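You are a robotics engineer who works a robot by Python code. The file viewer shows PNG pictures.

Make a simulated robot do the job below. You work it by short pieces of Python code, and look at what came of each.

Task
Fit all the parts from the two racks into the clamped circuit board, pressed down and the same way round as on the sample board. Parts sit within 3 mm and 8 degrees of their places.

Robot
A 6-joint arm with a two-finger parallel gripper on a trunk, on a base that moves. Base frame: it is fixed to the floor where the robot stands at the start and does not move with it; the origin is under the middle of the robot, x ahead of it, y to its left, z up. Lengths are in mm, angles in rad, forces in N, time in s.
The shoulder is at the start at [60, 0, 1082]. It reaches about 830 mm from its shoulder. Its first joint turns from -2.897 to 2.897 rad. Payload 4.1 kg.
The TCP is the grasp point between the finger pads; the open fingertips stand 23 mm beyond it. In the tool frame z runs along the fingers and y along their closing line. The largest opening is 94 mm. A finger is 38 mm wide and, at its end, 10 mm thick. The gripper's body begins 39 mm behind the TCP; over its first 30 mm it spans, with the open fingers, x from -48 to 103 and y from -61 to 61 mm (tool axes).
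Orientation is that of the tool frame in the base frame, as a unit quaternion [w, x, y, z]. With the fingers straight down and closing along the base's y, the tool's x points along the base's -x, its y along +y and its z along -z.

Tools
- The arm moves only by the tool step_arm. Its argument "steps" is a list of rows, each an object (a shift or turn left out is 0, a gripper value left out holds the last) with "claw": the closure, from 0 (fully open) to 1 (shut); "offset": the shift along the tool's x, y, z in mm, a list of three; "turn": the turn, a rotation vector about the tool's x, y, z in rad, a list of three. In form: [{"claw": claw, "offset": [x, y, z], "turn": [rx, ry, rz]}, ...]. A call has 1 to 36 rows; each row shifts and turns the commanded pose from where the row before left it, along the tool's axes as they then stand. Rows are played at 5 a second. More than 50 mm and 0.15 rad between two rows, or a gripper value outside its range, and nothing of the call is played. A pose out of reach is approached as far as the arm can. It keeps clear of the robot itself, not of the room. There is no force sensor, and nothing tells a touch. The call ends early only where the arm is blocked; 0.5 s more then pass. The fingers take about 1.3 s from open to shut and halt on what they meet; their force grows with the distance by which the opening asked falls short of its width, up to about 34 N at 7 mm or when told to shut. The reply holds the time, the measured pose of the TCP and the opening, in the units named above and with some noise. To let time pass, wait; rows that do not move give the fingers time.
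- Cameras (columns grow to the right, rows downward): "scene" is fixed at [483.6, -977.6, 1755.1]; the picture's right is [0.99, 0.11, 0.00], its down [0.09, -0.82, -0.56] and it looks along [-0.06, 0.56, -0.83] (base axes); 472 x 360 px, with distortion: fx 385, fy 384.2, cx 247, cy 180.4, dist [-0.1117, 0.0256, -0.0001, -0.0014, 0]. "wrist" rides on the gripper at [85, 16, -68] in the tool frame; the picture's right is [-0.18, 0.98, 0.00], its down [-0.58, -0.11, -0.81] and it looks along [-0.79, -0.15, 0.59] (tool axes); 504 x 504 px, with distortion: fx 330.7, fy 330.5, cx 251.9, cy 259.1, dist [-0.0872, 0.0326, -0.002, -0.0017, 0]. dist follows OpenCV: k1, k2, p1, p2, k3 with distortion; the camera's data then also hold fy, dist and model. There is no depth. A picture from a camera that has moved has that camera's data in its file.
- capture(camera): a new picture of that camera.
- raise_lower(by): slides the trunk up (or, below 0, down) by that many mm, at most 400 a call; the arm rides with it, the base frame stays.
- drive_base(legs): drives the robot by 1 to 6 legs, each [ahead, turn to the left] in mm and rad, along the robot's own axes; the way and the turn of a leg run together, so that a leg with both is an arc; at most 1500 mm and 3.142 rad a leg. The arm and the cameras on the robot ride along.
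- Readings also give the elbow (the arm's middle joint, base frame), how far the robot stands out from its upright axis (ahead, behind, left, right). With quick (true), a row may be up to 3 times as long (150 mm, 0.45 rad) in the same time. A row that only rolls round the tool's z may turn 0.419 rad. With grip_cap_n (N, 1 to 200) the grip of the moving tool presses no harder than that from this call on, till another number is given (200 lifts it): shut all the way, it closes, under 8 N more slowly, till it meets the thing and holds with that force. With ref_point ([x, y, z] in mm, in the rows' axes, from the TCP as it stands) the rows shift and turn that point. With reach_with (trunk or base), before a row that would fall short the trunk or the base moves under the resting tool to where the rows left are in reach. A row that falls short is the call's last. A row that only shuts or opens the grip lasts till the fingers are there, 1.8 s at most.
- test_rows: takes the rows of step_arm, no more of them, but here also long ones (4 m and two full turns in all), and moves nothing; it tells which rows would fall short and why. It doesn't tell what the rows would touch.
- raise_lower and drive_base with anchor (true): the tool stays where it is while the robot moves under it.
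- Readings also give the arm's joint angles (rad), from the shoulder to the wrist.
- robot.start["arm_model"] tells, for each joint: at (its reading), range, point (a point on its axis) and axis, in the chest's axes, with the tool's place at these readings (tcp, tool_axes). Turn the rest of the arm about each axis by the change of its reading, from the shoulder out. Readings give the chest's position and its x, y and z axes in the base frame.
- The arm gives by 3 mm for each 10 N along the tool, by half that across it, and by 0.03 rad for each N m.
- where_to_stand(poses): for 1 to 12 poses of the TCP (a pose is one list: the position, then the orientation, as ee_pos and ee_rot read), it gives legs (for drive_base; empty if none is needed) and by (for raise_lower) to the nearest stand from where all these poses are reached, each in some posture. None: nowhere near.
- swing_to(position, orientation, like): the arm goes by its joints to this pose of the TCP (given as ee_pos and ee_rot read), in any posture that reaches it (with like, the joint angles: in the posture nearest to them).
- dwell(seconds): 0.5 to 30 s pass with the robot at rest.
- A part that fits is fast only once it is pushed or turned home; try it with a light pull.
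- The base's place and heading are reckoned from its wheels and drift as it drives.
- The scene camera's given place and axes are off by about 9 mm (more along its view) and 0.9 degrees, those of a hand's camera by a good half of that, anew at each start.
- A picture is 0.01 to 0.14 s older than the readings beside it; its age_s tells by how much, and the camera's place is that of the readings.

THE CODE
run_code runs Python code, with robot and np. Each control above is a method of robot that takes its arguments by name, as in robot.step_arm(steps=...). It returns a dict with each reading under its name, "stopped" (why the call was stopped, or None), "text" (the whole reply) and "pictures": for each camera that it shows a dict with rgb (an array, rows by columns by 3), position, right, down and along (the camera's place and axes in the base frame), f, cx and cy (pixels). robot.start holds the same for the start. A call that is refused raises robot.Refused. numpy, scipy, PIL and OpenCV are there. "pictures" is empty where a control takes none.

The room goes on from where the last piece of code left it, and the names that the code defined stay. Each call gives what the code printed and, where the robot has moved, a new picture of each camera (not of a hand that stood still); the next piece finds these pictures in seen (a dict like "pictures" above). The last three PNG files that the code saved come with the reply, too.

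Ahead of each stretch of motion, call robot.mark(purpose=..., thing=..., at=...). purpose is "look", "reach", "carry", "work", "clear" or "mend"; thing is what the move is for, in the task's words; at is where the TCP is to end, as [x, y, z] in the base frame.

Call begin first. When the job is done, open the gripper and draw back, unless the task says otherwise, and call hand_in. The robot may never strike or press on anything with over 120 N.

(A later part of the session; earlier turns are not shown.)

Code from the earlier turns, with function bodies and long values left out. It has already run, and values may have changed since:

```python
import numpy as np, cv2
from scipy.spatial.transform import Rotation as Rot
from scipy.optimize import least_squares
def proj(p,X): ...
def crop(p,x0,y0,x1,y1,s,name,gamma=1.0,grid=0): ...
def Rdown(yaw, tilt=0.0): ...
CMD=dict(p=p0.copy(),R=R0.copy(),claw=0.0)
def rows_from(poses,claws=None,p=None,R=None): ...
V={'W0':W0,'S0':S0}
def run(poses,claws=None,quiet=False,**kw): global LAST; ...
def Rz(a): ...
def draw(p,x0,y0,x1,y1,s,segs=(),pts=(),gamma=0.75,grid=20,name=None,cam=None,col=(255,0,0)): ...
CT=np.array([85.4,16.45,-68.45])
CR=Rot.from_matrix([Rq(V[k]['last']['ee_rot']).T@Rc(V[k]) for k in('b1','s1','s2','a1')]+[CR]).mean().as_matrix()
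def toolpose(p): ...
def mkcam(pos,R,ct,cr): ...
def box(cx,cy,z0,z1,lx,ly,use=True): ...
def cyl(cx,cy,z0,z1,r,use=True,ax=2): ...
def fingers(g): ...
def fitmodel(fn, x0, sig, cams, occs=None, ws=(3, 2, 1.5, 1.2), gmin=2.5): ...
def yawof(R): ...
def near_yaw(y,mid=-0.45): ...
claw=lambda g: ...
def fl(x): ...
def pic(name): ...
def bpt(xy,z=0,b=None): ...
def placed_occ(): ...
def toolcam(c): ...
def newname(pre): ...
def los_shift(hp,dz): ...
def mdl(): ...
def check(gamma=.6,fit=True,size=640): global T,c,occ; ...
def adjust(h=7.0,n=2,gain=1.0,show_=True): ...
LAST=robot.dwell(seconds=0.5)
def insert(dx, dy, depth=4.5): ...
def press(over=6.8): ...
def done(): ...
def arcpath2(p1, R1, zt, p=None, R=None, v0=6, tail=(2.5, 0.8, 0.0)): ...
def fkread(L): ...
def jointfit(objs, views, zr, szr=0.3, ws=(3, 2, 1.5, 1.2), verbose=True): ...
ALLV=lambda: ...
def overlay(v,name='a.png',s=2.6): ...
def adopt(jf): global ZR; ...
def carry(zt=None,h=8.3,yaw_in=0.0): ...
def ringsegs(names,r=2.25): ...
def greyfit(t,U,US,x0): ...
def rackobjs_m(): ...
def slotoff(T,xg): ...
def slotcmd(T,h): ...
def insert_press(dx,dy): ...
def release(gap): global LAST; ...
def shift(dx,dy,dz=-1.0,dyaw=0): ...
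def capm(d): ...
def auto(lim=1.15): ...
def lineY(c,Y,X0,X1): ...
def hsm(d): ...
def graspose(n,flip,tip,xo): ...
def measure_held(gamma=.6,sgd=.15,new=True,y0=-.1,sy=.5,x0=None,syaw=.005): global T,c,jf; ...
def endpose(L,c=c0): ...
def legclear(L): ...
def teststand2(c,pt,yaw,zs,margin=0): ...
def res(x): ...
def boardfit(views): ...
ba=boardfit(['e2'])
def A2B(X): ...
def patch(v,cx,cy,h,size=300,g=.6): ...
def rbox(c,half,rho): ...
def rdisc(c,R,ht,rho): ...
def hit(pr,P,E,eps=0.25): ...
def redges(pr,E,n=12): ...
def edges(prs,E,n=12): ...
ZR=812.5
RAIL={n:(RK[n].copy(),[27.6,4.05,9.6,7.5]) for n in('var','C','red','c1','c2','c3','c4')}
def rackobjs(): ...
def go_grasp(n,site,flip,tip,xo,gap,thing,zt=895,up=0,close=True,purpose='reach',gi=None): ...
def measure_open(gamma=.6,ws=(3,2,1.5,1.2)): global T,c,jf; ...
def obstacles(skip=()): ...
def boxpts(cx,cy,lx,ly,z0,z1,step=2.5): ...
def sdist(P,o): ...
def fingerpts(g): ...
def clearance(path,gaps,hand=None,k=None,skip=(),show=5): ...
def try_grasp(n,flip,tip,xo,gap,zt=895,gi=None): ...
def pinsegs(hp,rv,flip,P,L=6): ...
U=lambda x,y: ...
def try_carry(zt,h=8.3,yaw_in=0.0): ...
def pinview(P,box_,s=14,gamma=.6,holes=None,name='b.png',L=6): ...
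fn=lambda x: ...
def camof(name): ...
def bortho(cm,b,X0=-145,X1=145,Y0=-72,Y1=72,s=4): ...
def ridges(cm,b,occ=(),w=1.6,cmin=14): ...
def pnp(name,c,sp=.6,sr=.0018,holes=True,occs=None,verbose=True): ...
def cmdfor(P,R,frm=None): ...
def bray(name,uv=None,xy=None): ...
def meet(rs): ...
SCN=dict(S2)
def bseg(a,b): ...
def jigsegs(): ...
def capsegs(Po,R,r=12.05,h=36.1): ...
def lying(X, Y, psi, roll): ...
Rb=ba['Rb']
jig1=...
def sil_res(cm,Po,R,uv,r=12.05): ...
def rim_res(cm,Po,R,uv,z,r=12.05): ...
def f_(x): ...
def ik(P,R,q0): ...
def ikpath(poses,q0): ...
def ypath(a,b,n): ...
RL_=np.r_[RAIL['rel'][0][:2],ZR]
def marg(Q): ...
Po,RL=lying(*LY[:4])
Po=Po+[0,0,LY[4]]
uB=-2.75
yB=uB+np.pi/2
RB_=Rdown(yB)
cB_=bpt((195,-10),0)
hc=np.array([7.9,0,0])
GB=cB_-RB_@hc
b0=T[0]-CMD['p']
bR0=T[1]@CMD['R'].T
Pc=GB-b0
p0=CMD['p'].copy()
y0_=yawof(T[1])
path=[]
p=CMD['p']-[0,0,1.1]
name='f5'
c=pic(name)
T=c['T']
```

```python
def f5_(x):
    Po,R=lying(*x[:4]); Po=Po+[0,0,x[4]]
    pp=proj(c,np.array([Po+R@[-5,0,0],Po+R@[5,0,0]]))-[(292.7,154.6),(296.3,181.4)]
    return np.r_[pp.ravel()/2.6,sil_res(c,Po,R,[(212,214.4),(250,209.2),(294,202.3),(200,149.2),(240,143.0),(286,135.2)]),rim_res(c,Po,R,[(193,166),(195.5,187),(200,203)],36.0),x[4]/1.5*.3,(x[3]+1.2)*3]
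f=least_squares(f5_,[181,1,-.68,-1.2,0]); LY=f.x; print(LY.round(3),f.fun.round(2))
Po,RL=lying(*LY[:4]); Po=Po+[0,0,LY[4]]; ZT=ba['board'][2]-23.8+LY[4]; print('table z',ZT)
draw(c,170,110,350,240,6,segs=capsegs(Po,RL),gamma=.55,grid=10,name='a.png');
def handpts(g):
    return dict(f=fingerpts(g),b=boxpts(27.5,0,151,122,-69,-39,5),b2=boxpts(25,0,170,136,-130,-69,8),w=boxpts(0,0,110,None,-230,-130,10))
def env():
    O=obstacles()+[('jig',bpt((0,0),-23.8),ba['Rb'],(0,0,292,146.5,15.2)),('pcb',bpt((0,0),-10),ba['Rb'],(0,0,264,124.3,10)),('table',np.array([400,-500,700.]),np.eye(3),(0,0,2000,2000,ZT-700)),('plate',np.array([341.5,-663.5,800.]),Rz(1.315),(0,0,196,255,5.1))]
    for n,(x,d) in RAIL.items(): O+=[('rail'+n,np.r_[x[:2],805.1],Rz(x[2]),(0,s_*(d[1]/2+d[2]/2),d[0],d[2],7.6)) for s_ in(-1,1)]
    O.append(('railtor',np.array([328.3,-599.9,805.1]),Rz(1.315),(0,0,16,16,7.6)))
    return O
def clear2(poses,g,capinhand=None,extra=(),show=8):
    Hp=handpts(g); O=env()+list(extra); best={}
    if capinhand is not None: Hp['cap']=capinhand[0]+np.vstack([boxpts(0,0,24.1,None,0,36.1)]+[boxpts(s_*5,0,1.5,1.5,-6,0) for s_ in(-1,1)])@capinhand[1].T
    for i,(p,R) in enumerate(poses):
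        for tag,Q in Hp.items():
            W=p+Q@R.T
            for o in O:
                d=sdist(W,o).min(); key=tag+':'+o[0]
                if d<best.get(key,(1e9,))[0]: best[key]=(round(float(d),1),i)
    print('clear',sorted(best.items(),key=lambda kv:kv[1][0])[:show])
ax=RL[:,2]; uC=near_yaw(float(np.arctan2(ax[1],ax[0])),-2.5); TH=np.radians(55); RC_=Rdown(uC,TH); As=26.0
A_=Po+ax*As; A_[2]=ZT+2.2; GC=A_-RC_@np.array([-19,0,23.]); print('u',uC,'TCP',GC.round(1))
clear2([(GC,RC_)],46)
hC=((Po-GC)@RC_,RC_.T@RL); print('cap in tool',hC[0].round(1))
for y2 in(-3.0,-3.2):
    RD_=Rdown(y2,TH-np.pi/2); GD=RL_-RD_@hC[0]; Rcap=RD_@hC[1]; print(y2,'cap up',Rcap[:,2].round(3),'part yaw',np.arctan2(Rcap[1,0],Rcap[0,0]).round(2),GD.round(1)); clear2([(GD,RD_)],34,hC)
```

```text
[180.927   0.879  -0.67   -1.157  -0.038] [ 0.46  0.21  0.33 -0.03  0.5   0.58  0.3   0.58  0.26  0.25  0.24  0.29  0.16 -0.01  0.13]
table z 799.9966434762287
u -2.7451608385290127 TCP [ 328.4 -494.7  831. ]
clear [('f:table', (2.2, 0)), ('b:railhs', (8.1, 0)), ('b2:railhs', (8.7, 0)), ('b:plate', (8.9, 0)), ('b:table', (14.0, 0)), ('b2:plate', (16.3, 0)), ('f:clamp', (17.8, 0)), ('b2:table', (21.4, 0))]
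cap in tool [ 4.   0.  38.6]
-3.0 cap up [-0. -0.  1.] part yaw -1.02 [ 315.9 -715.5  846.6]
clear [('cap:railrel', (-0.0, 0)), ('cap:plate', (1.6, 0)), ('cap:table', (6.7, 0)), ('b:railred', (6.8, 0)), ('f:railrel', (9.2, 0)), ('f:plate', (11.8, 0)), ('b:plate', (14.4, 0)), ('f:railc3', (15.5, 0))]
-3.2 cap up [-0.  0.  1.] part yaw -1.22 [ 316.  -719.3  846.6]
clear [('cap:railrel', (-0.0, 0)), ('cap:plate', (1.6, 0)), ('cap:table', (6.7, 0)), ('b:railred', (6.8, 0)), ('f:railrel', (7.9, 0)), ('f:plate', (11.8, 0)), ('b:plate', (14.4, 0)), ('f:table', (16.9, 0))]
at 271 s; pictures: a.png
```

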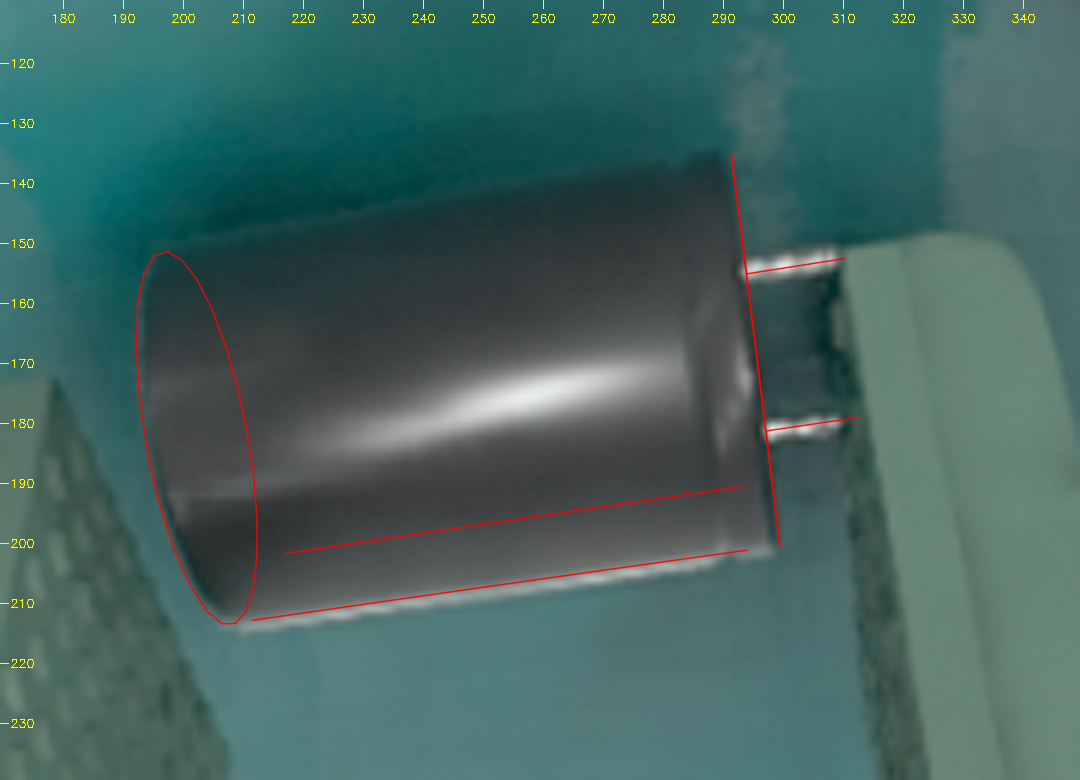

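```python
REF=np.array([-13,0,17.]); COR=np.array([[19,0,23.],[-19,0,23.]])
def posefor(xy,hmin,yaw,tilt):
    R=Rdown(yaw,tilt); p=np.r_[xy-(R@REF)[:2],0]; p[2]=hmin-(COR@R.T)[:,2].min(); return p,R
y0_=yawof(T[1]); xy0=(T[0]+T[1]@REF)[:2]; xy1=(GC+RC_@REF)[:2]; h0=T[0][2]-23
sm_=lambda t:t*t*(3-2*t)
ts=np.r_[0,.02,np.linspace(.08,.96,13),1,1,1]; hs_=np.r_[h0+7,h0+17,np.full(11,ZT+35),ZT+33,ZT+29,ZT+22,ZT+16,ZT+14.2]
des=[posefor(xy0+(xy1-xy0)*t,h,y0_+(uC-y0_)*t,TH*t) for t,h in zip(ts,hs_)]
capob=('fallen',np.r_[(Po+ax*15)[:2],ZT],Rz(uC),(0,0,42.2,24.8,24.8))
clear2(des[1:],46,extra=[capob])
b0=T[0]-CMD['p']; path=[(p-b0*(1-t)-np.array([.3,-.7,1.2])*t,R) for (p,R),t in zip(des,ts)]
Q=ikpath(path,LAST['joint angles']); print(np.abs(np.diff(Q,axis=0)).max(1).round(2),Q[-1].round(2))
rows=rows_from(path); print(max(np.linalg.norm(r['turn']) for r in rows),max(np.linalg.norm(r['offset']) for r in rows)); print(robot.test_rows(steps=rows)['text'])
```

```text
clear [('f:fallen', (8.3, 0)), ('f:table', (14.2, 16)), ('b:railhs', (18.0, 16)), ('f:clamp', (19.2, 16)), ('b2:railhs', (20.7, 16)), ('b:plate', (20.9, 16)), ('f:jig', (24.8, 0)), ('b:table', (26.0, 16))]
[0.02 0.05 0.08 0.09 0.08 0.07 0.07 0.07 0.08 0.08 0.09 0.1  0.1  0.11 0.12 0.07 0.02 0.01] [0.2  0.86 0.   1.99 1.11 1.06 0.31]
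0.13445164258381612 10.383565256527742
every row is in reach
at 271 s; pictures: scene, wrist
```

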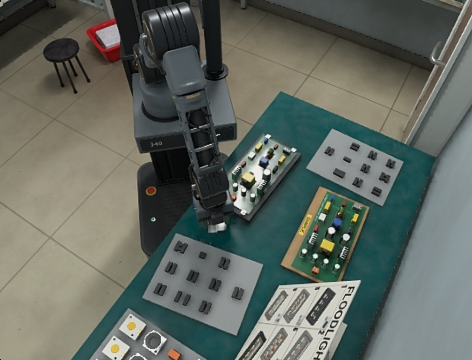

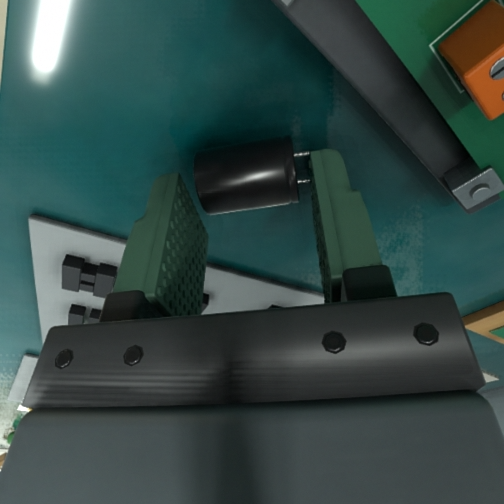

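```python
robot.mark(purpose='mend',thing='fallen large black capacitor',at=fl(GC))
run(path)
name='f6'; c=pic(name); T=c['T']; print('vs wanted',(T[0]-des[-1][0]).round(2),(Rot.from_matrix(T[1]@RC_.T).as_rotvec()*1e3).round(1))
draw(c,170,130,350,290,5.5,segs=capsegs(Po,RL,12.35),gamma=.55,grid=10,name='a.png');
A=[robot.capture(camera='scene')['pictures']['scene'] for _ in range(4)]; SCN['rgb']=np.mean([a['rgb'].astype(np.float32) for a in A],0)
def boxsegs(p,R,lo,hi):
    C=[p+R@[x,y,z] for x in(lo[0],hi[0]) for y in(lo[1],hi[1]) for z in(lo[2],hi[2])]
    return [(C[i],C[j]) for i in range(8) for j in range(i) if bin(i^j).count('1')==1]
draw(SCN,120,130,260,270,7,segs=boxsegs(*T,(-48,-61,-69),(103,61,-39))+boxsegs(*T,(-60,-68,-130),(110,68,-69)),gamma=.6,grid=20,name='b.png');
```

```text
t 274.9 stop None pos [328.0, -496.1, 843.4] err [-0.1 -2.1  1.6] [-0.0004 -0.003  -0.002 ] gap 45.8 q [0.197, 0.864, 0.0, 1.991, 1.117, 1.066, 0.312] chest [135.2, -104.6, 1081.2]
f6 tool-cmd [ 0.3 -1.   2.6] [-0.9 -3.9 -1.6]
vs wanted [ 0.05 -0.35  1.43] [-0.9 -3.9 -1.6]
at 275 s; pictures: scene, wrist, a.png, b.png
```

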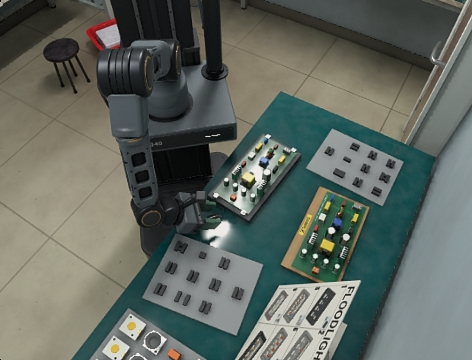

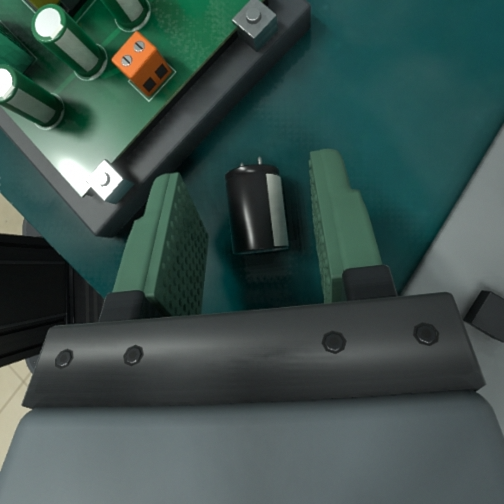

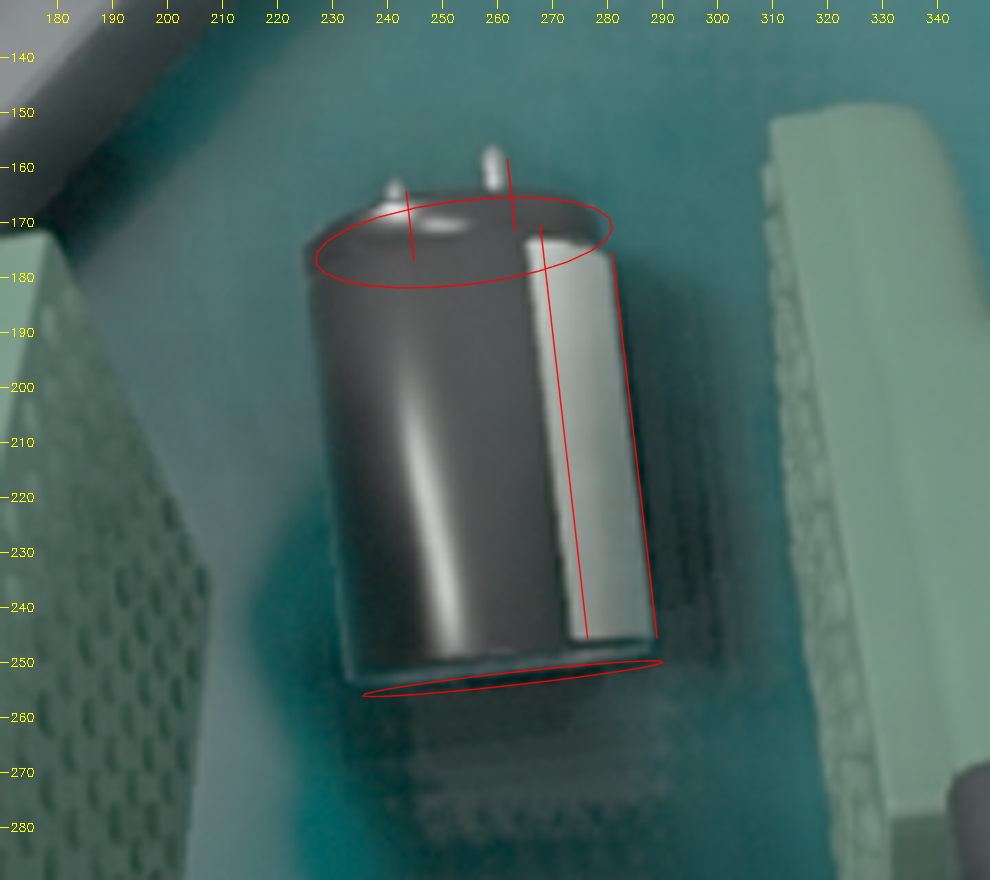

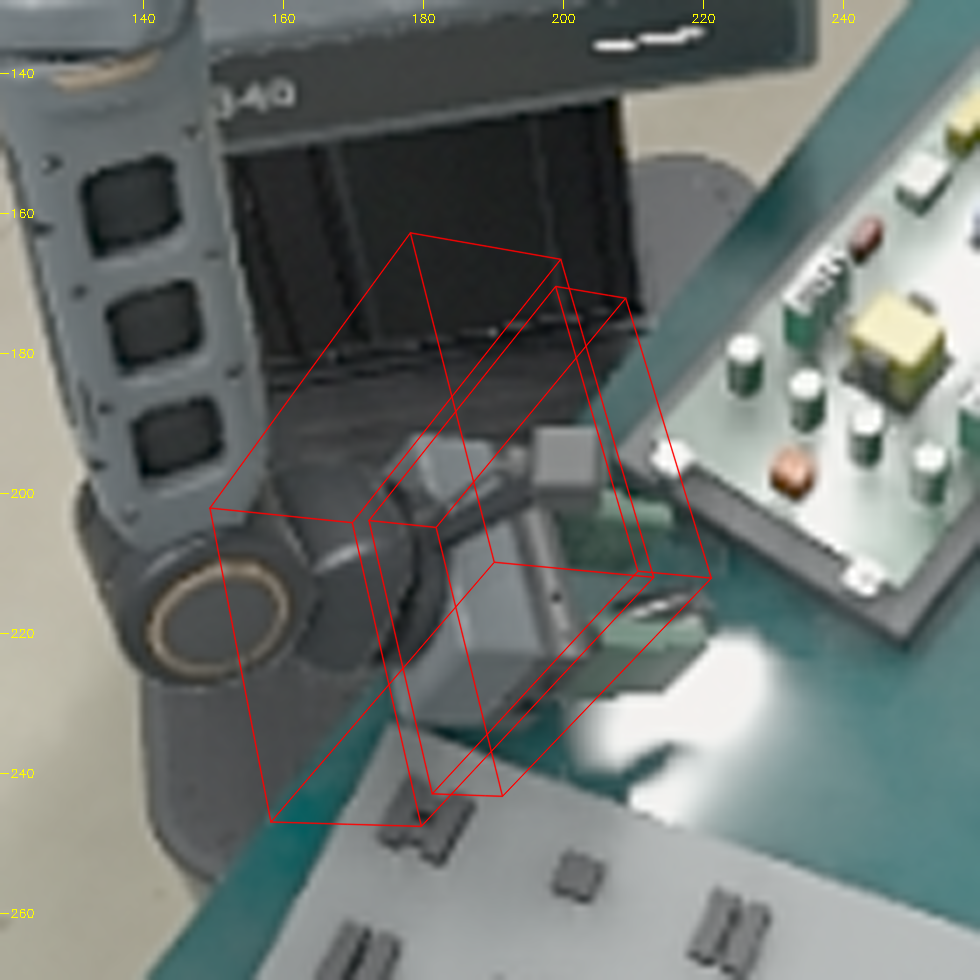

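```python
RCAP=12.35
def f6_(x):
    Po,R=lying(*x[:4]); Po=Po+[0,0,x[4]+.3]
    pp=proj(c,np.array([Po+R@[-5,0,-6],Po+R@[5,0,-6]]))-[(241.3,162.6),(259.0,156.3)]
    st=[]
    for uv in((265.2,174),(273.3,245)):
        Q=proj(c,np.array([Po+R@[10.85,s_*5.97,z] for s_ in(-1,1) for z in np.linspace(0,36,400)])); st.append(np.min(np.hypot(*(Q-uv).T))/2.2)
    return np.r_[pp.ravel()/2.2,st,sil_res(c,Po,R,[(225.2,180),(228.7,215),(232.2,250),(281.2,178),(289,246)],RCAP),rim_res(c,Po,R,[(260,252.0)],36.0,RCAP)*.7,x[4]/1.5*.3]
f=least_squares(f6_,[LY[0],LY[1],LY[2],-1.1,0]); L6=f.x; print(L6.round(3),f.fun.round(2))
Po6,RL6=lying(*L6[:4]); Po6=Po6+[0,0,L6[4]+.3]
draw(c,200,140,320,270,7,segs=capsegs(Po6,RL6,RCAP),gamma=.55,grid=10,name='a.png');
occ=[(fingers(c['gap']+1.5),)+c['T']]+placed_occ(); c_=dict(c); Tv=pnp('f6',c_); print('vision pose - reading',(Tv[0]-T[0]).round(2))
print('lowest corner above table (reading, vision)',[(t_[0]+t_[1]@[-19,0,23])[2]-800.0 for t_ in(T,Tv)])
```

```text
[180.621   0.53   -0.668  -1.072   2.41 ] [ 0.23  0.09  0.16  0.06  0.04  0.07 -0.14  0.02  0.19  0.3   0.17  0.17  0.48]
pnp holes 0 lines 46 5 [-0.01  0.57 -0.51] [-1.   0.9 -0.1] median res mm 0.048 sd [0.18 0.19 0.29]
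vision pose - reading [-0.01  0.57 -0.51]
lowest corner above table (reading, vision) [np.float64(15.65358189683036), np.float64(15.138065544646679)]
at 275 s; pictures: a.png
```

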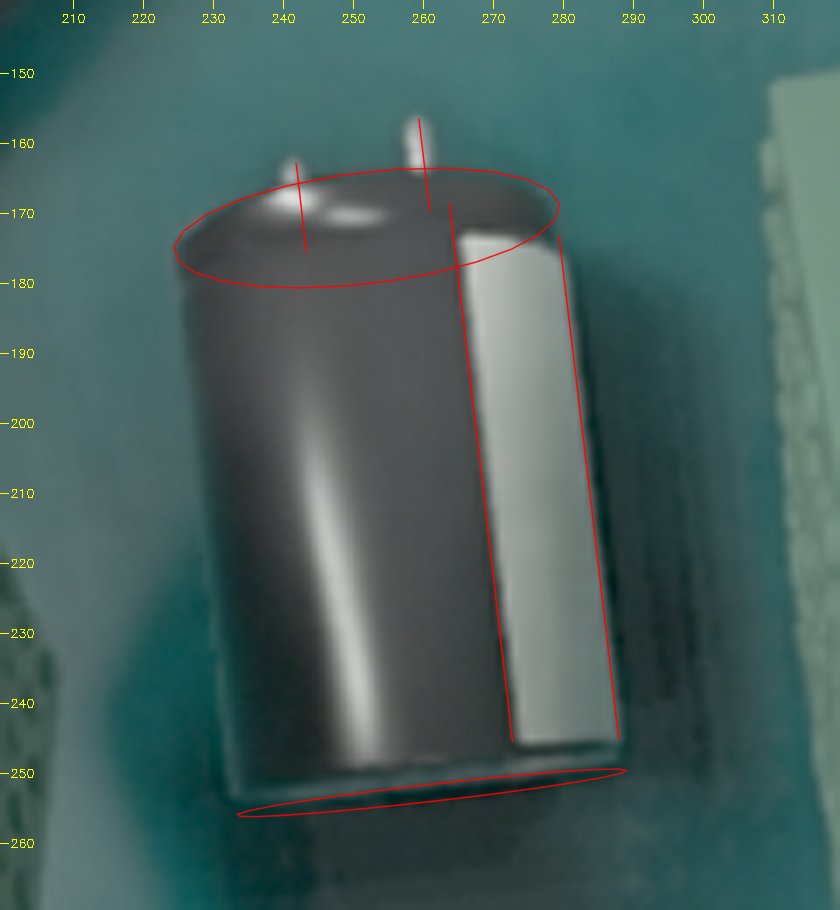

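```python
c.update(c_); T=Tv; RCAP=12.5
f=least_squares(lambda x:f6_(np.r_[x,0.15]),L6[:4]); print(f.x.round(3),f.fun.round(2)); Po6,RL6=lying(*f.x); Po6=Po6+[0,0,.45]
A_=Po6+RL6[:,2]*26.0; A_[2]=800+2.3; G2=A_-T[1]@np.array([-19,0,23.]); d=G2-T[0]; print('move',d.round(2))
p0=CMD['p'].copy(); R0_=CMD['R']
path=[(p0+d*[a,a,z_],R0_) for a,z_ in((.7,.4),(1,.78),(1,.95),(1,1),(1,1))]
run(path,[None]*4+[1.0])
name='f7'; c=pic(name); occ=[(fingers(c['gap']+1.5),)+c['T']]+placed_occ(); T=pnp(name,c); print('corner above table',(T[0]+T[1]@[-19,0,23])[2]-800.0)
draw(c,200,130,320,270,7,segs=capsegs(Po6,RL6,RCAP),gamma=.55,grid=10,name='a.png');
```

```text
[179.461   0.528  -0.667  -1.078] [ 0.23 -0.09  0.1  -0.08  0.05  0.07 -0.15  0.02  0.21  0.3   0.16  0.16  0.03]
move [  0.3    1.23 -12.84]
t 276.7 stop None pos [330.7, -494.6, 831.3] err [ 2.3 -1.8  2.4] [ 0.     -0.0011  0.0008] gap 23.5 q [0.194, 0.902, 0.0, 1.976, 1.131, 1.056, 0.29] chest [135.3, -104.5, 1081.2]
f7 tool-cmd [ 1.9 -1.1  2.6] [ 0.4 -3.  -0.1]
pnp holes 0 lines 36 4 [-0.7   0.27 -0.97] [-0.4  0.6  0.3] median res mm 0.038 sd [0.21 0.19 0.29]
corner above table 1.8342953620991693
at 277 s; pictures: scene, wrist, a.png
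```

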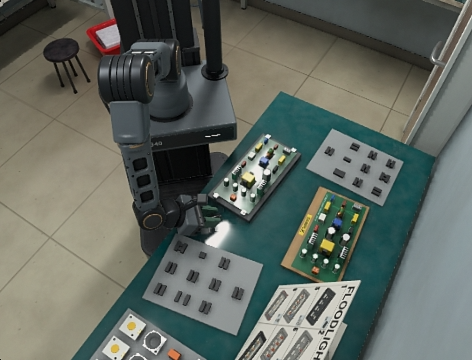

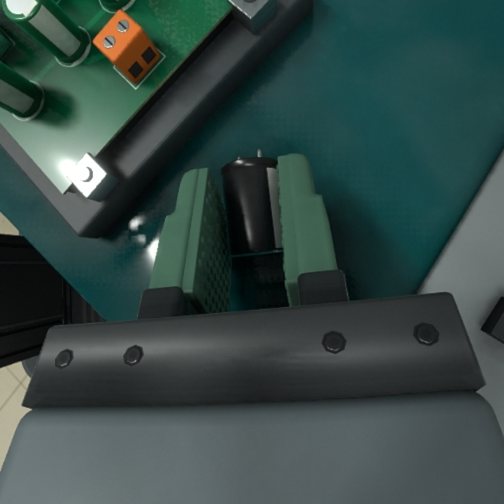

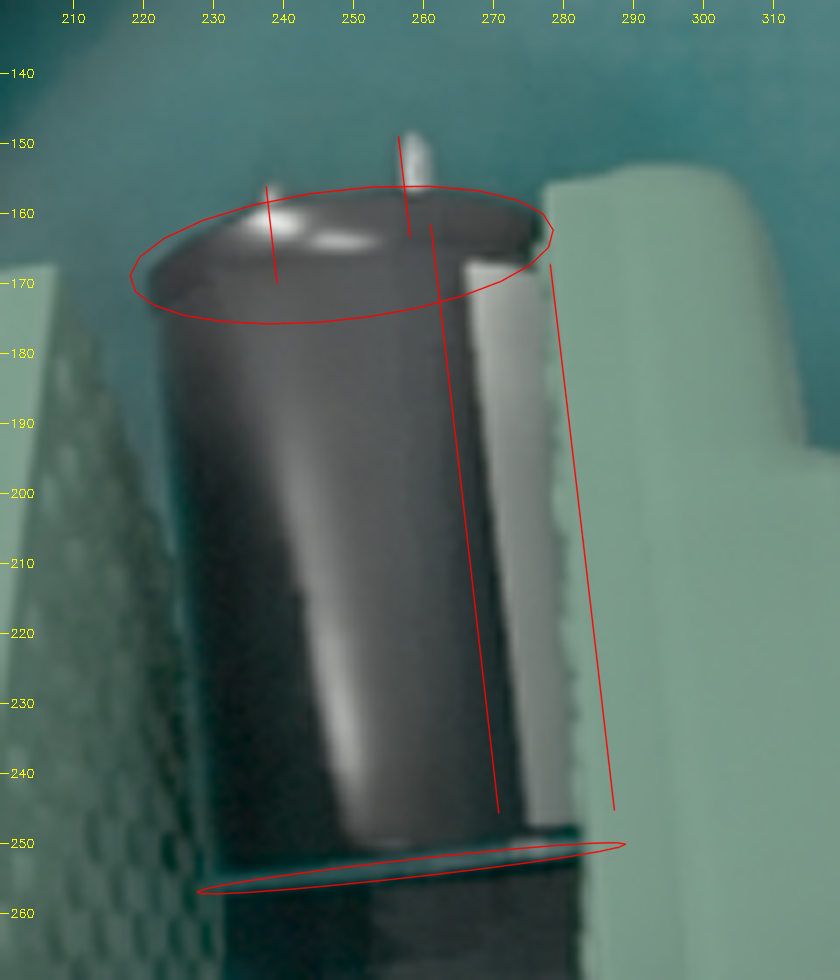

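```python
def f7_(x):
    Po,R=lying(*x[:4]); Po=Po+[0,0,.45]
    pp=proj(c,np.array([Po+R@[-5,0,-6],Po+R@[5,0,-6]]))-[(238.2,156.0),(258.6,148.7)]
    st=[]
    for uv in((266,168),(274.8,247)):
        Q=proj(c,np.array([Po+R@[10.85,s_*5.97,z] for s_ in(-1,1) for z in np.linspace(0,36,400)])); st.append(np.min(np.hypot(*(Q-uv).T))/2.4)
    return np.r_[pp.ravel()/2.4,st,sil_res(c,Po,R,[(220.6,175),(224,205)],12.4)]
f=least_squares(f7_,[179.5,1,-.667,-1.16]); print(f.x.round(3),f.fun.round(2)); Po7,RL7=lying(*f.x); Po7=Po7+[0,0,.45]
hC=((Po7-T[0])@T[1],T[1].T@RL7); print('in tool',hC[0].round(2),'axis',hC[1][:,2].round(3))
hC[0][1]=0; axt=hC[1][:,2].copy(); axt[1]=0; axt/=np.linalg.norm(axt); xs=hC[1][:,0]-axt*(hC[1][:,0]@axt); xs/=np.linalg.norm(xs); hC=(hC[0],np.c_[xs,np.cross(axt,xs),axt])
tiltD=-np.arctan2(-axt[0],-axt[2]); yD=-3.3; RD_=Rdown(yD,tiltD); Rcap=RD_@hC[1]; print('tilt',np.degrees(tiltD),'up',Rcap[:,2].round(3),'part yaw',np.arctan2(Rcap[1,0],Rcap[0,0]))
cc=hC[0]+axt*18; c0_=T[0]+T[1]@cc; RL_=np.r_[RAIL['rel'][0][:2],ZR]; c1_=RL_+[0,0,18+10]; zt_=ZR+18+20
y0_=near_yaw(yawof(T[1]),-2.7); t0_=np.arcsin(-T[1][2,0]*-1); print(y0_,np.degrees(t0_))
ts=np.r_[0,0,.015,np.linspace(.07,.94,13),.985,1,1,1]; zs=np.r_[c0_[2]+4,c0_[2]+14,c0_[2]+26,zt_-4,np.full(11,zt_),zt_-1,zt_-3,c1_[2]+3,c1_[2]+.7,c1_[2]]
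des=[]
for t,z_ in zip(ts,zs):
    R=Rdown(y0_+(yD-y0_)*t,t0_+(tiltD-t0_)*t); des.append((np.r_[(c0_+(c1_-c0_)*t)[:2],z_]-R@cc,R))
clear2(des[2:],25,hC)
b0=T[0]-CMD['p']; bR0=T[1]@CMD['R'].T; path=[(p-b0*(1-t)-np.array([1,-1,1.3])*t,Rot.from_rotvec(-Rot.from_matrix(bR0).as_rotvec()).as_matrix()@R) for (p,R),t in zip(des,ts)]
Q=ikpath(path,LAST['joint angles']); print(np.abs(np.diff(Q,axis=0)).max(1).round(2),Q[-1].round(2),abs(Q[:,5]).min())
rows=rows_from(path); print(max(np.linalg.norm(r['turn']) for r in rows),max(np.linalg.norm(r['offset']) for r in rows),np.round(rows[0]['offset'],1),np.round(rows[0]['turn'],3)); print(robot.test_rows(steps=rows)['text'])
```

```text
[179.879   1.027  -0.668  -1.133] [ 0.18 -0.09 -0.08  0.1   0.04  0.08 -0.04 -0.11]
in tool [ 4.26  0.01 37.66] axis [-0.572  0.002 -0.82 ]
tilt -34.870407974325445 up [-0.  0.  1.] part yaw -1.2925848168162182
-2.7436435947366085 55.13054519906429
clear [('cap:railrel', (5.3, 17)), ('cap:plate', (11.6, 17)), ('f:railrel', (13.8, 17)), ('cap:railc3', (14.3, 11)), ('b:railred', (16.4, 17)), ('cap:table', (16.7, 17)), ('cap:railtor', (16.7, 7)), ('f:plate', (21.2, 17))]
[0.01 0.03 0.05 0.08 0.11 0.13 0.17 0.2  0.24 0.25 0.23 0.19 0.14 0.14 0.17 0.21 0.18 0.08 0.01 0.  ] [-0.12  1.35  0.    0.68 -0.5   1.49  2.29] 0.6321534076186925
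0.12080882758544305 17.799166808264694 [ 3.3  0.  -2.3] [ 0.002 -0.     0.   ]
every row is in reach
at 277 s; pictures: scene, wrist
```

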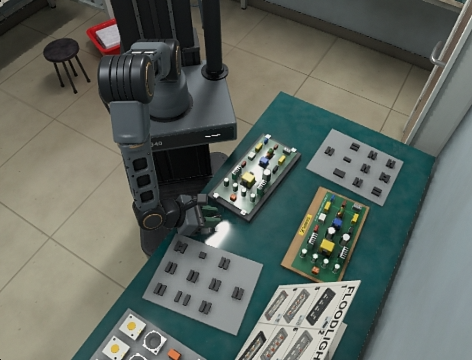

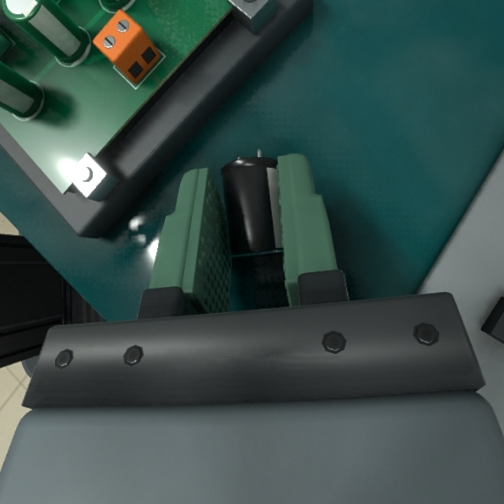

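```python
ts=np.r_[0,0,.012,np.linspace(.055,.955,17),.99,1,1,1]; zs=np.r_[c0_[2]+4,c0_[2]+14,c0_[2]+26,zt_-4,np.full(15,zt_),zt_-1,zt_-3,c1_[2]+3,c1_[2]+.7,c1_[2]]
des=[]
for t,z_ in zip(ts,zs):
    R=Rdown(y0_+(yD-y0_)*t,t0_+(tiltD-t0_)*t); des.append((np.r_[(c0_+(c1_-c0_)*t)[:2],z_]-R@cc,R))
path=[(p-b0*(1-t)-np.array([1,-1,1.3])*t,bR0.T@R) for (p,R),t in zip(des,ts)]
t_=robot.test_rows(steps=rows_from(path))['text']; assert t_.startswith('every'),t_
robot.mark(purpose='mend',thing='fallen large black capacitor',at=fl(des[-1][0]-[0,0,10]))
run(path)
name='f8'; c=pic(name); T=c['T']; print('vs wanted',(T[0]-des[-1][0]).round(2),(Rot.from_matrix(T[1]@RD_.T).as_rotvec()*1e3).round(1))
def railsegs(ns):
    S=[]
    for n in ns:
        x,d=RAIL[n]
        for s_ in(-1,1): S+=boxsegs(np.r_[x[:2],ZR],Rz(x[2]),(-d[0]/2,s_*d[1]/2,-d[3]),(d[0]/2,s_*(d[1]/2+d[2]),0))
    return S
draw(c,160,80,350,270,5.5,segs=capsegs(T[0]+T[1]@hC[0],T[1]@hC[1],12.4)+railsegs(['rel']),gamma=.55,grid=10,name='a.png'); crop(c,160,80,350,270,5.5,'b.png',.55,10)
```

```text
t 281.9 stop None pos [315.7, -721.3, 857.0] err [ 1.7 -1.3  2.3] [ 0.0006 -0.0063  0.001 ] gap 23.5 q [-0.124, 1.349, 0.0, 0.67, -0.494, 1.496, 2.288] chest [135.3, -104.6, 1081.2]
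f8 tool-cmd [ 1.7 -1.6  2.6] [ 0.2 -8.1  0.5]
vs wanted [ 0.74 -0.64  1.27] [ 0.2 -5.6  0.3]
at 282 s; pictures: scene, wrist, a.png, b.png
```

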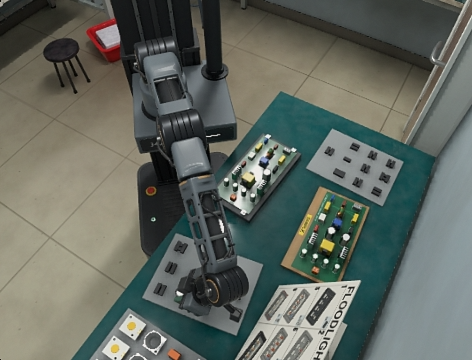

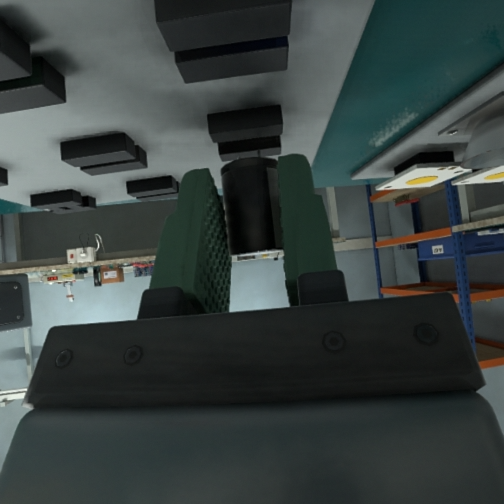

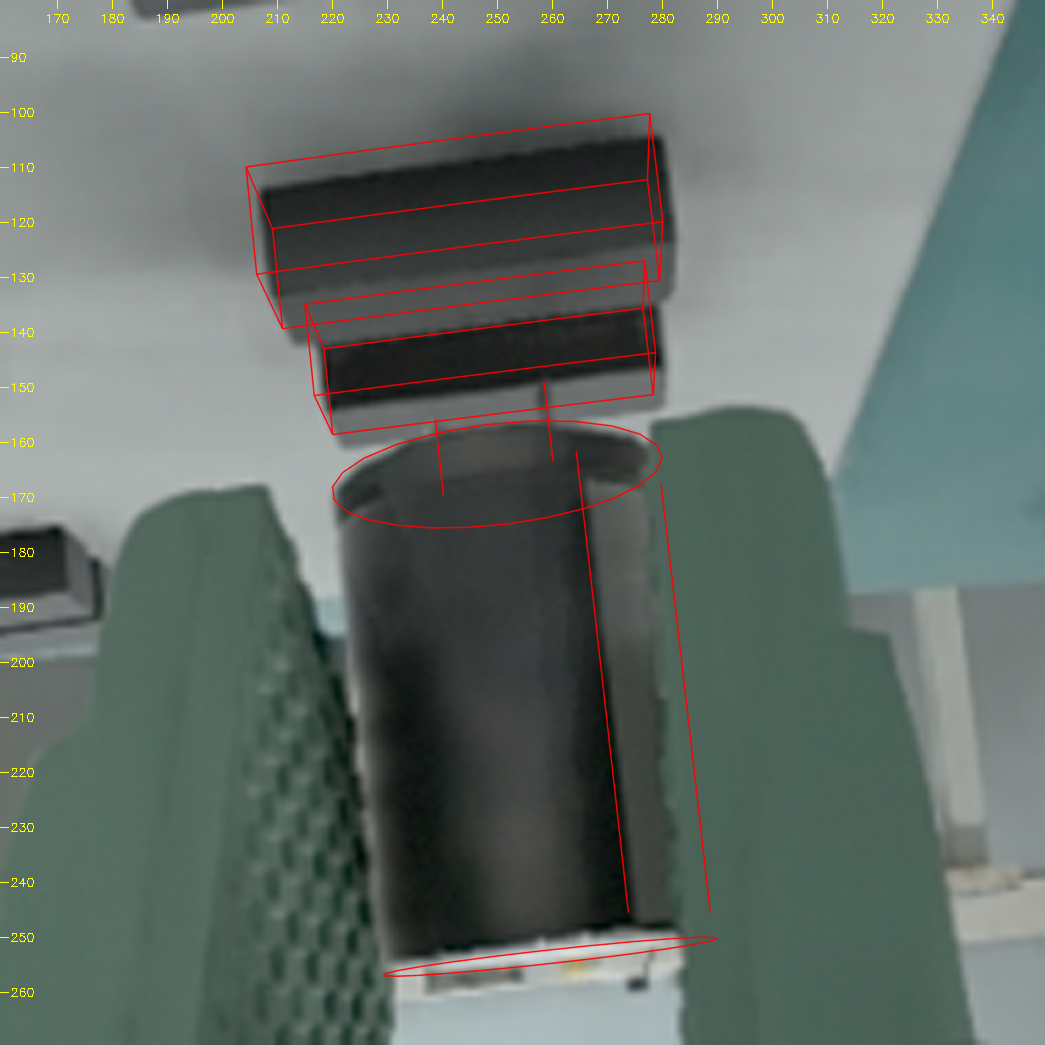

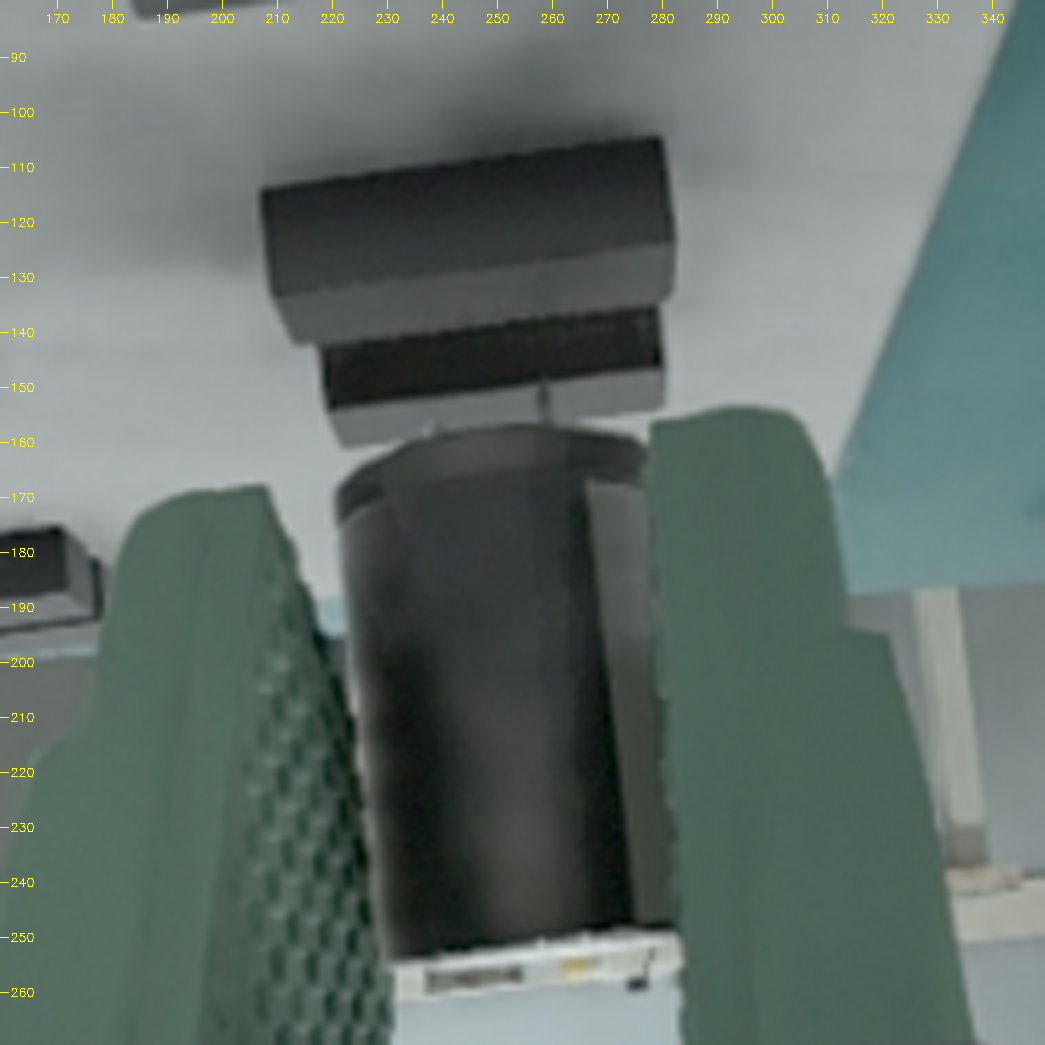

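```python
def railcorners(n):
    x,d=RAIL[n]; return np.array([np.r_[x[:2],ZR]+Rz(x[2])@[a*d[0]/2,s_*(d[1]/2+b_*d[2]),-z*d[3]] for a in(-1,1) for s_ in(-1,1) for b_ in(0,1) for z in(0,1)])
UV=np.array([(207.2,114.0),(279.9,104.2),(209.3,133.3),(282.3,123.2),(213,142.3),(281.7,133.6),(219.3,154.3),(280,146.2),(222,161),(280.3,153.3)])
C_=railcorners('rel'); Q=proj(c,C_)+[2.5,3.3]; Xs=np.array([C_[np.argmin(np.hypot(*(Q-u).T))] for u in UV])
T0=toolpose(V['f8'])
def rr(d):
    cm=mkcam(T0[0]+d[:3],Rot.from_rotvec(d[3:]).as_matrix()@T0[1],CT,CR); return np.r_[d[:3]/1.0,d[3:]/.002,(proj(cm,Xs)-UV).ravel()/.4]
f=least_squares(rr,np.zeros(6),x_scale=[1]*3+[.003]*3); d=f.x; print(d[:3].round(2),(d[3:]*1e3).round(1),(f.fun[6:]*.4).round(1))
T=(T0[0]+d[:3],Rot.from_rotvec(d[3:]).as_matrix()@T0[1]); c.update(mkcam(*T,CT,CR))
Pc_=T[0]+T[1]@hC[0]; Rc2=T[1]@hC[1]; print('cap bottom vs slot (along, across, up)',((Pc_-RL_)@Rz(RAIL['rel'][0][2])).round(2),'axis',Rc2[:,2].round(4))
draw(c,20,0,330,230,3.4,segs=railsegs(['rel','var','c3','c2','C']),gamma=.55,grid=20,name='a.png');
```

```text
[ 1.54  0.42 -0.9 ] [-0.8  1.1 -0.3] [-0.1 -0.4 -0.1 -0.3 -0.2 -0.4 -0.1  0.2  0.5  0.2 -0.2  0.2 -0.3 -0.1  0.6  0.2  0.2  0.  -0.3  0.5]
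cap bottom vs slot (along, across, up) [ 0.38 -2.42 10.29] axis [-0.0045  0.0007  1.    ]
at 282 s; pictures: a.png
```

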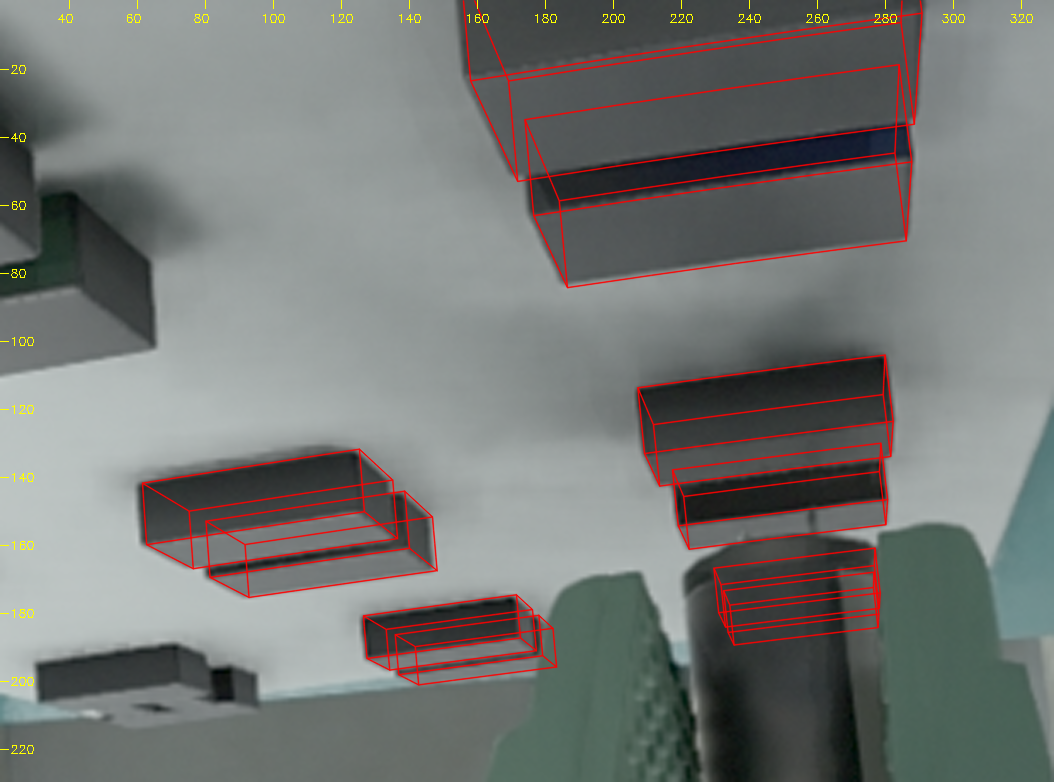

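```python
d=RL_-Pc_; d[2]-=0.4; p0=CMD['p'].copy(); R0_=CMD['R']
run([(p0+d*[a,a,z_],R0_) for a,z_ in((.6,.12),(1,.32),(1,.62),(1,.87),(1,1))])
name='f9'; c=pic(name); T0=c['T']
def railfit(c,T0,ns,x0):
    items=[]; 
    t=toolcam(c); fn=lambda d:( [box(*( (RAIL[n][0][:2]-RL_[:2])@Rz(1.315)[:2,:2]+[0,s_*(RAIL[n][1][1]/2+RAIL[n][1][2]/2)]),-RAIL[n][1][3],0,RAIL[n][1][0],RAIL[n][1][2]) for n in ns for s_ in(-1,1)],(RL_-T0[0]-d[:3])@(Rot.from_rotvec(d[3:]).as_matrix()@T0[1]),(Rot.from_rotvec(d[3:]).as_matrix()@T0[1]).T@Rz(1.315))
    oc=[(fingers(c['gap']+1.5),np.zeros(3),np.eye(3)),([cyl(0,0,-6,36,12.6)],hC[0],hC[1])]
    x,sd,e=fitmodel(fn,x0,(1,1,1,.002,.002,.002),[t],[oc],ws=(4,3,2,1.5)); print('railfit',x[:3].round(2),(x[3:]*1e3).round(1),sd[:3].round(2),e)
    return T0[0]+x[:3],Rot.from_rotvec(x[3:]).as_matrix()@T0[1]
T=railfit(c,T0,['rel','var','c3','c2'],np.array([1.0,.3,-.7,0,0,0])); c.update(mkcam(*T,CT,CR))
Pc_=T[0]+T[1]@hC[0]; Rc2=T[1]@hC[1]; print('cap bottom vs slot (along, across, up)',((Pc_-RL_)@Rz(RAIL['rel'][0][2])).round(2),'axis',Rc2[:,2].round(4),'tool-cmd',(T[0]-CMD['p']).round(2))
draw(c,160,80,350,270,5.5,segs=capsegs(Pc_,Rc2,12.4)+railsegs(['rel']),gamma=.55,grid=10,name='a.png'); crop(c,190,125,310,205,9,'b.png',.5,10)
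```

```text
t 283.0 stop None pos [312.1, -722.4, 847.0] err [ 0.6 -2.6  3. ] [ 0.0019 -0.0064 -0.0015] gap 23.5 q [-0.119, 1.363, 0.0, 0.672, -0.496, 1.482, 2.293] chest [135.3, -104.6, 1081.2]
f9 tool-cmd [ 1.  -1.6  3.6] [ 0.8 -8.2 -0.9]
railfit [ 0.29  0.65 -1.33] [ 1.3  1.2 -0.3] [0.07 0.04 0.05] 0.34
cap bottom vs slot (along, across, up) [-0.15  2.06  0.22] axis [-0.0045 -0.002   1.    ] tool-cmd [ 1.25 -0.96  2.29]
at 283 s; pictures: scene, wrist, a.png, b.png
```

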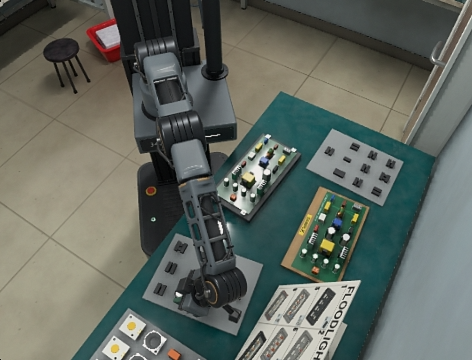

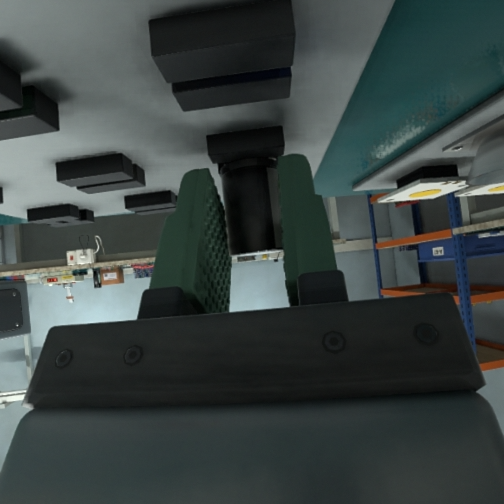

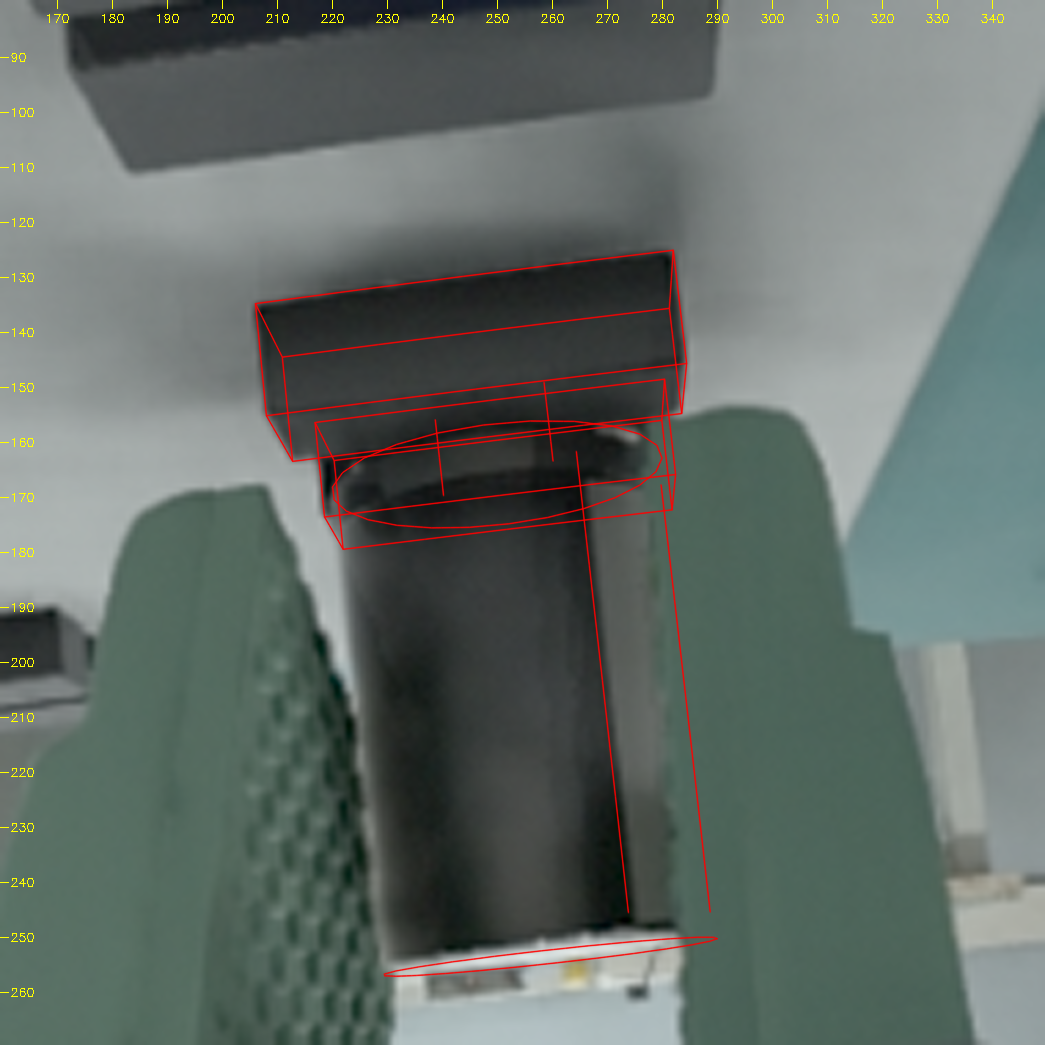

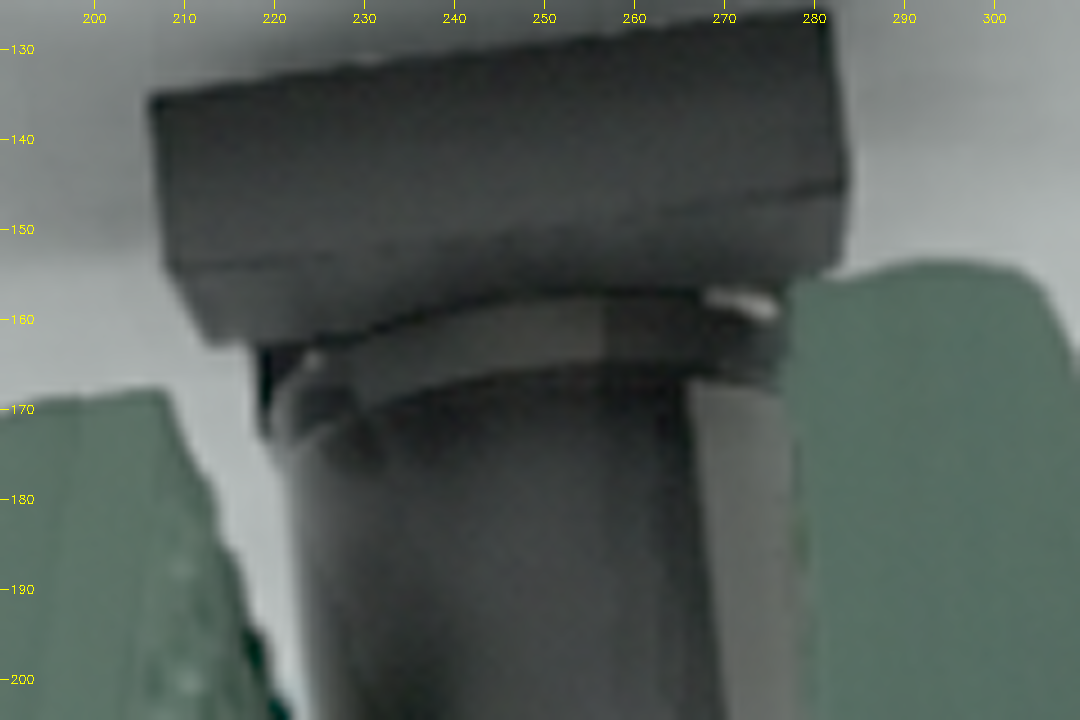

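```python
acr=Rz(RAIL['rel'][0][2])[:,1]; p=CMD['p']-acr*1.0+[0,0,.2]
run([(p,CMD['R']),(p,CMD['R']),(p,CMD['R'])],[None,None,claw(38)])
name='f10'; c=pic(name); T0=c['T']
T=railfit(c,T0,['rel','var','c3','c2'],np.array([.6,.4,-.9,0,0,0])); c.update(mkcam(*T,CT,CR))
Pc_=T[0]+T[1]@hC[0]; Rc2=T[1]@hC[1]; print('cap bottom vs slot if unmoved in the hand',((Pc_-RL_)@Rz(RAIL['rel'][0][2])).round(2),'tool-cmd',(T[0]-CMD['p']).round(2))
Pc_[2]=ZR
draw(c,160,110,350,270,5.5,segs=capsegs(Pc_,Rc2,12.4),gamma=.55,grid=10,name='a.png');
```

```text
t 284.1 stop None pos [312.4, -720.2, 844.7] err [-0.1 -0.2  0.5] [ 0.0008 -0.0038  0.0009] gap 38.3 q [-0.122, 1.372, 0.0, 0.661, -0.497, 1.487, 2.295] chest [135.3, -104.6, 1081.1]
f10 tool-cmd [ 1.  -0.5  0.9] [ 1.3 -4.1  0.7]
railfit [ 0.74 -0.04 -0.09] [-0.1  1.4 -1.9] [0.07 0.04 0.04] 0.34
cap bottom vs slot if unmoved in the hand [ 0.29  0.83 -0.99] tool-cmd [ 1.73 -0.57  0.8 ]
at 284 s; pictures: scene, wrist, a.png
```

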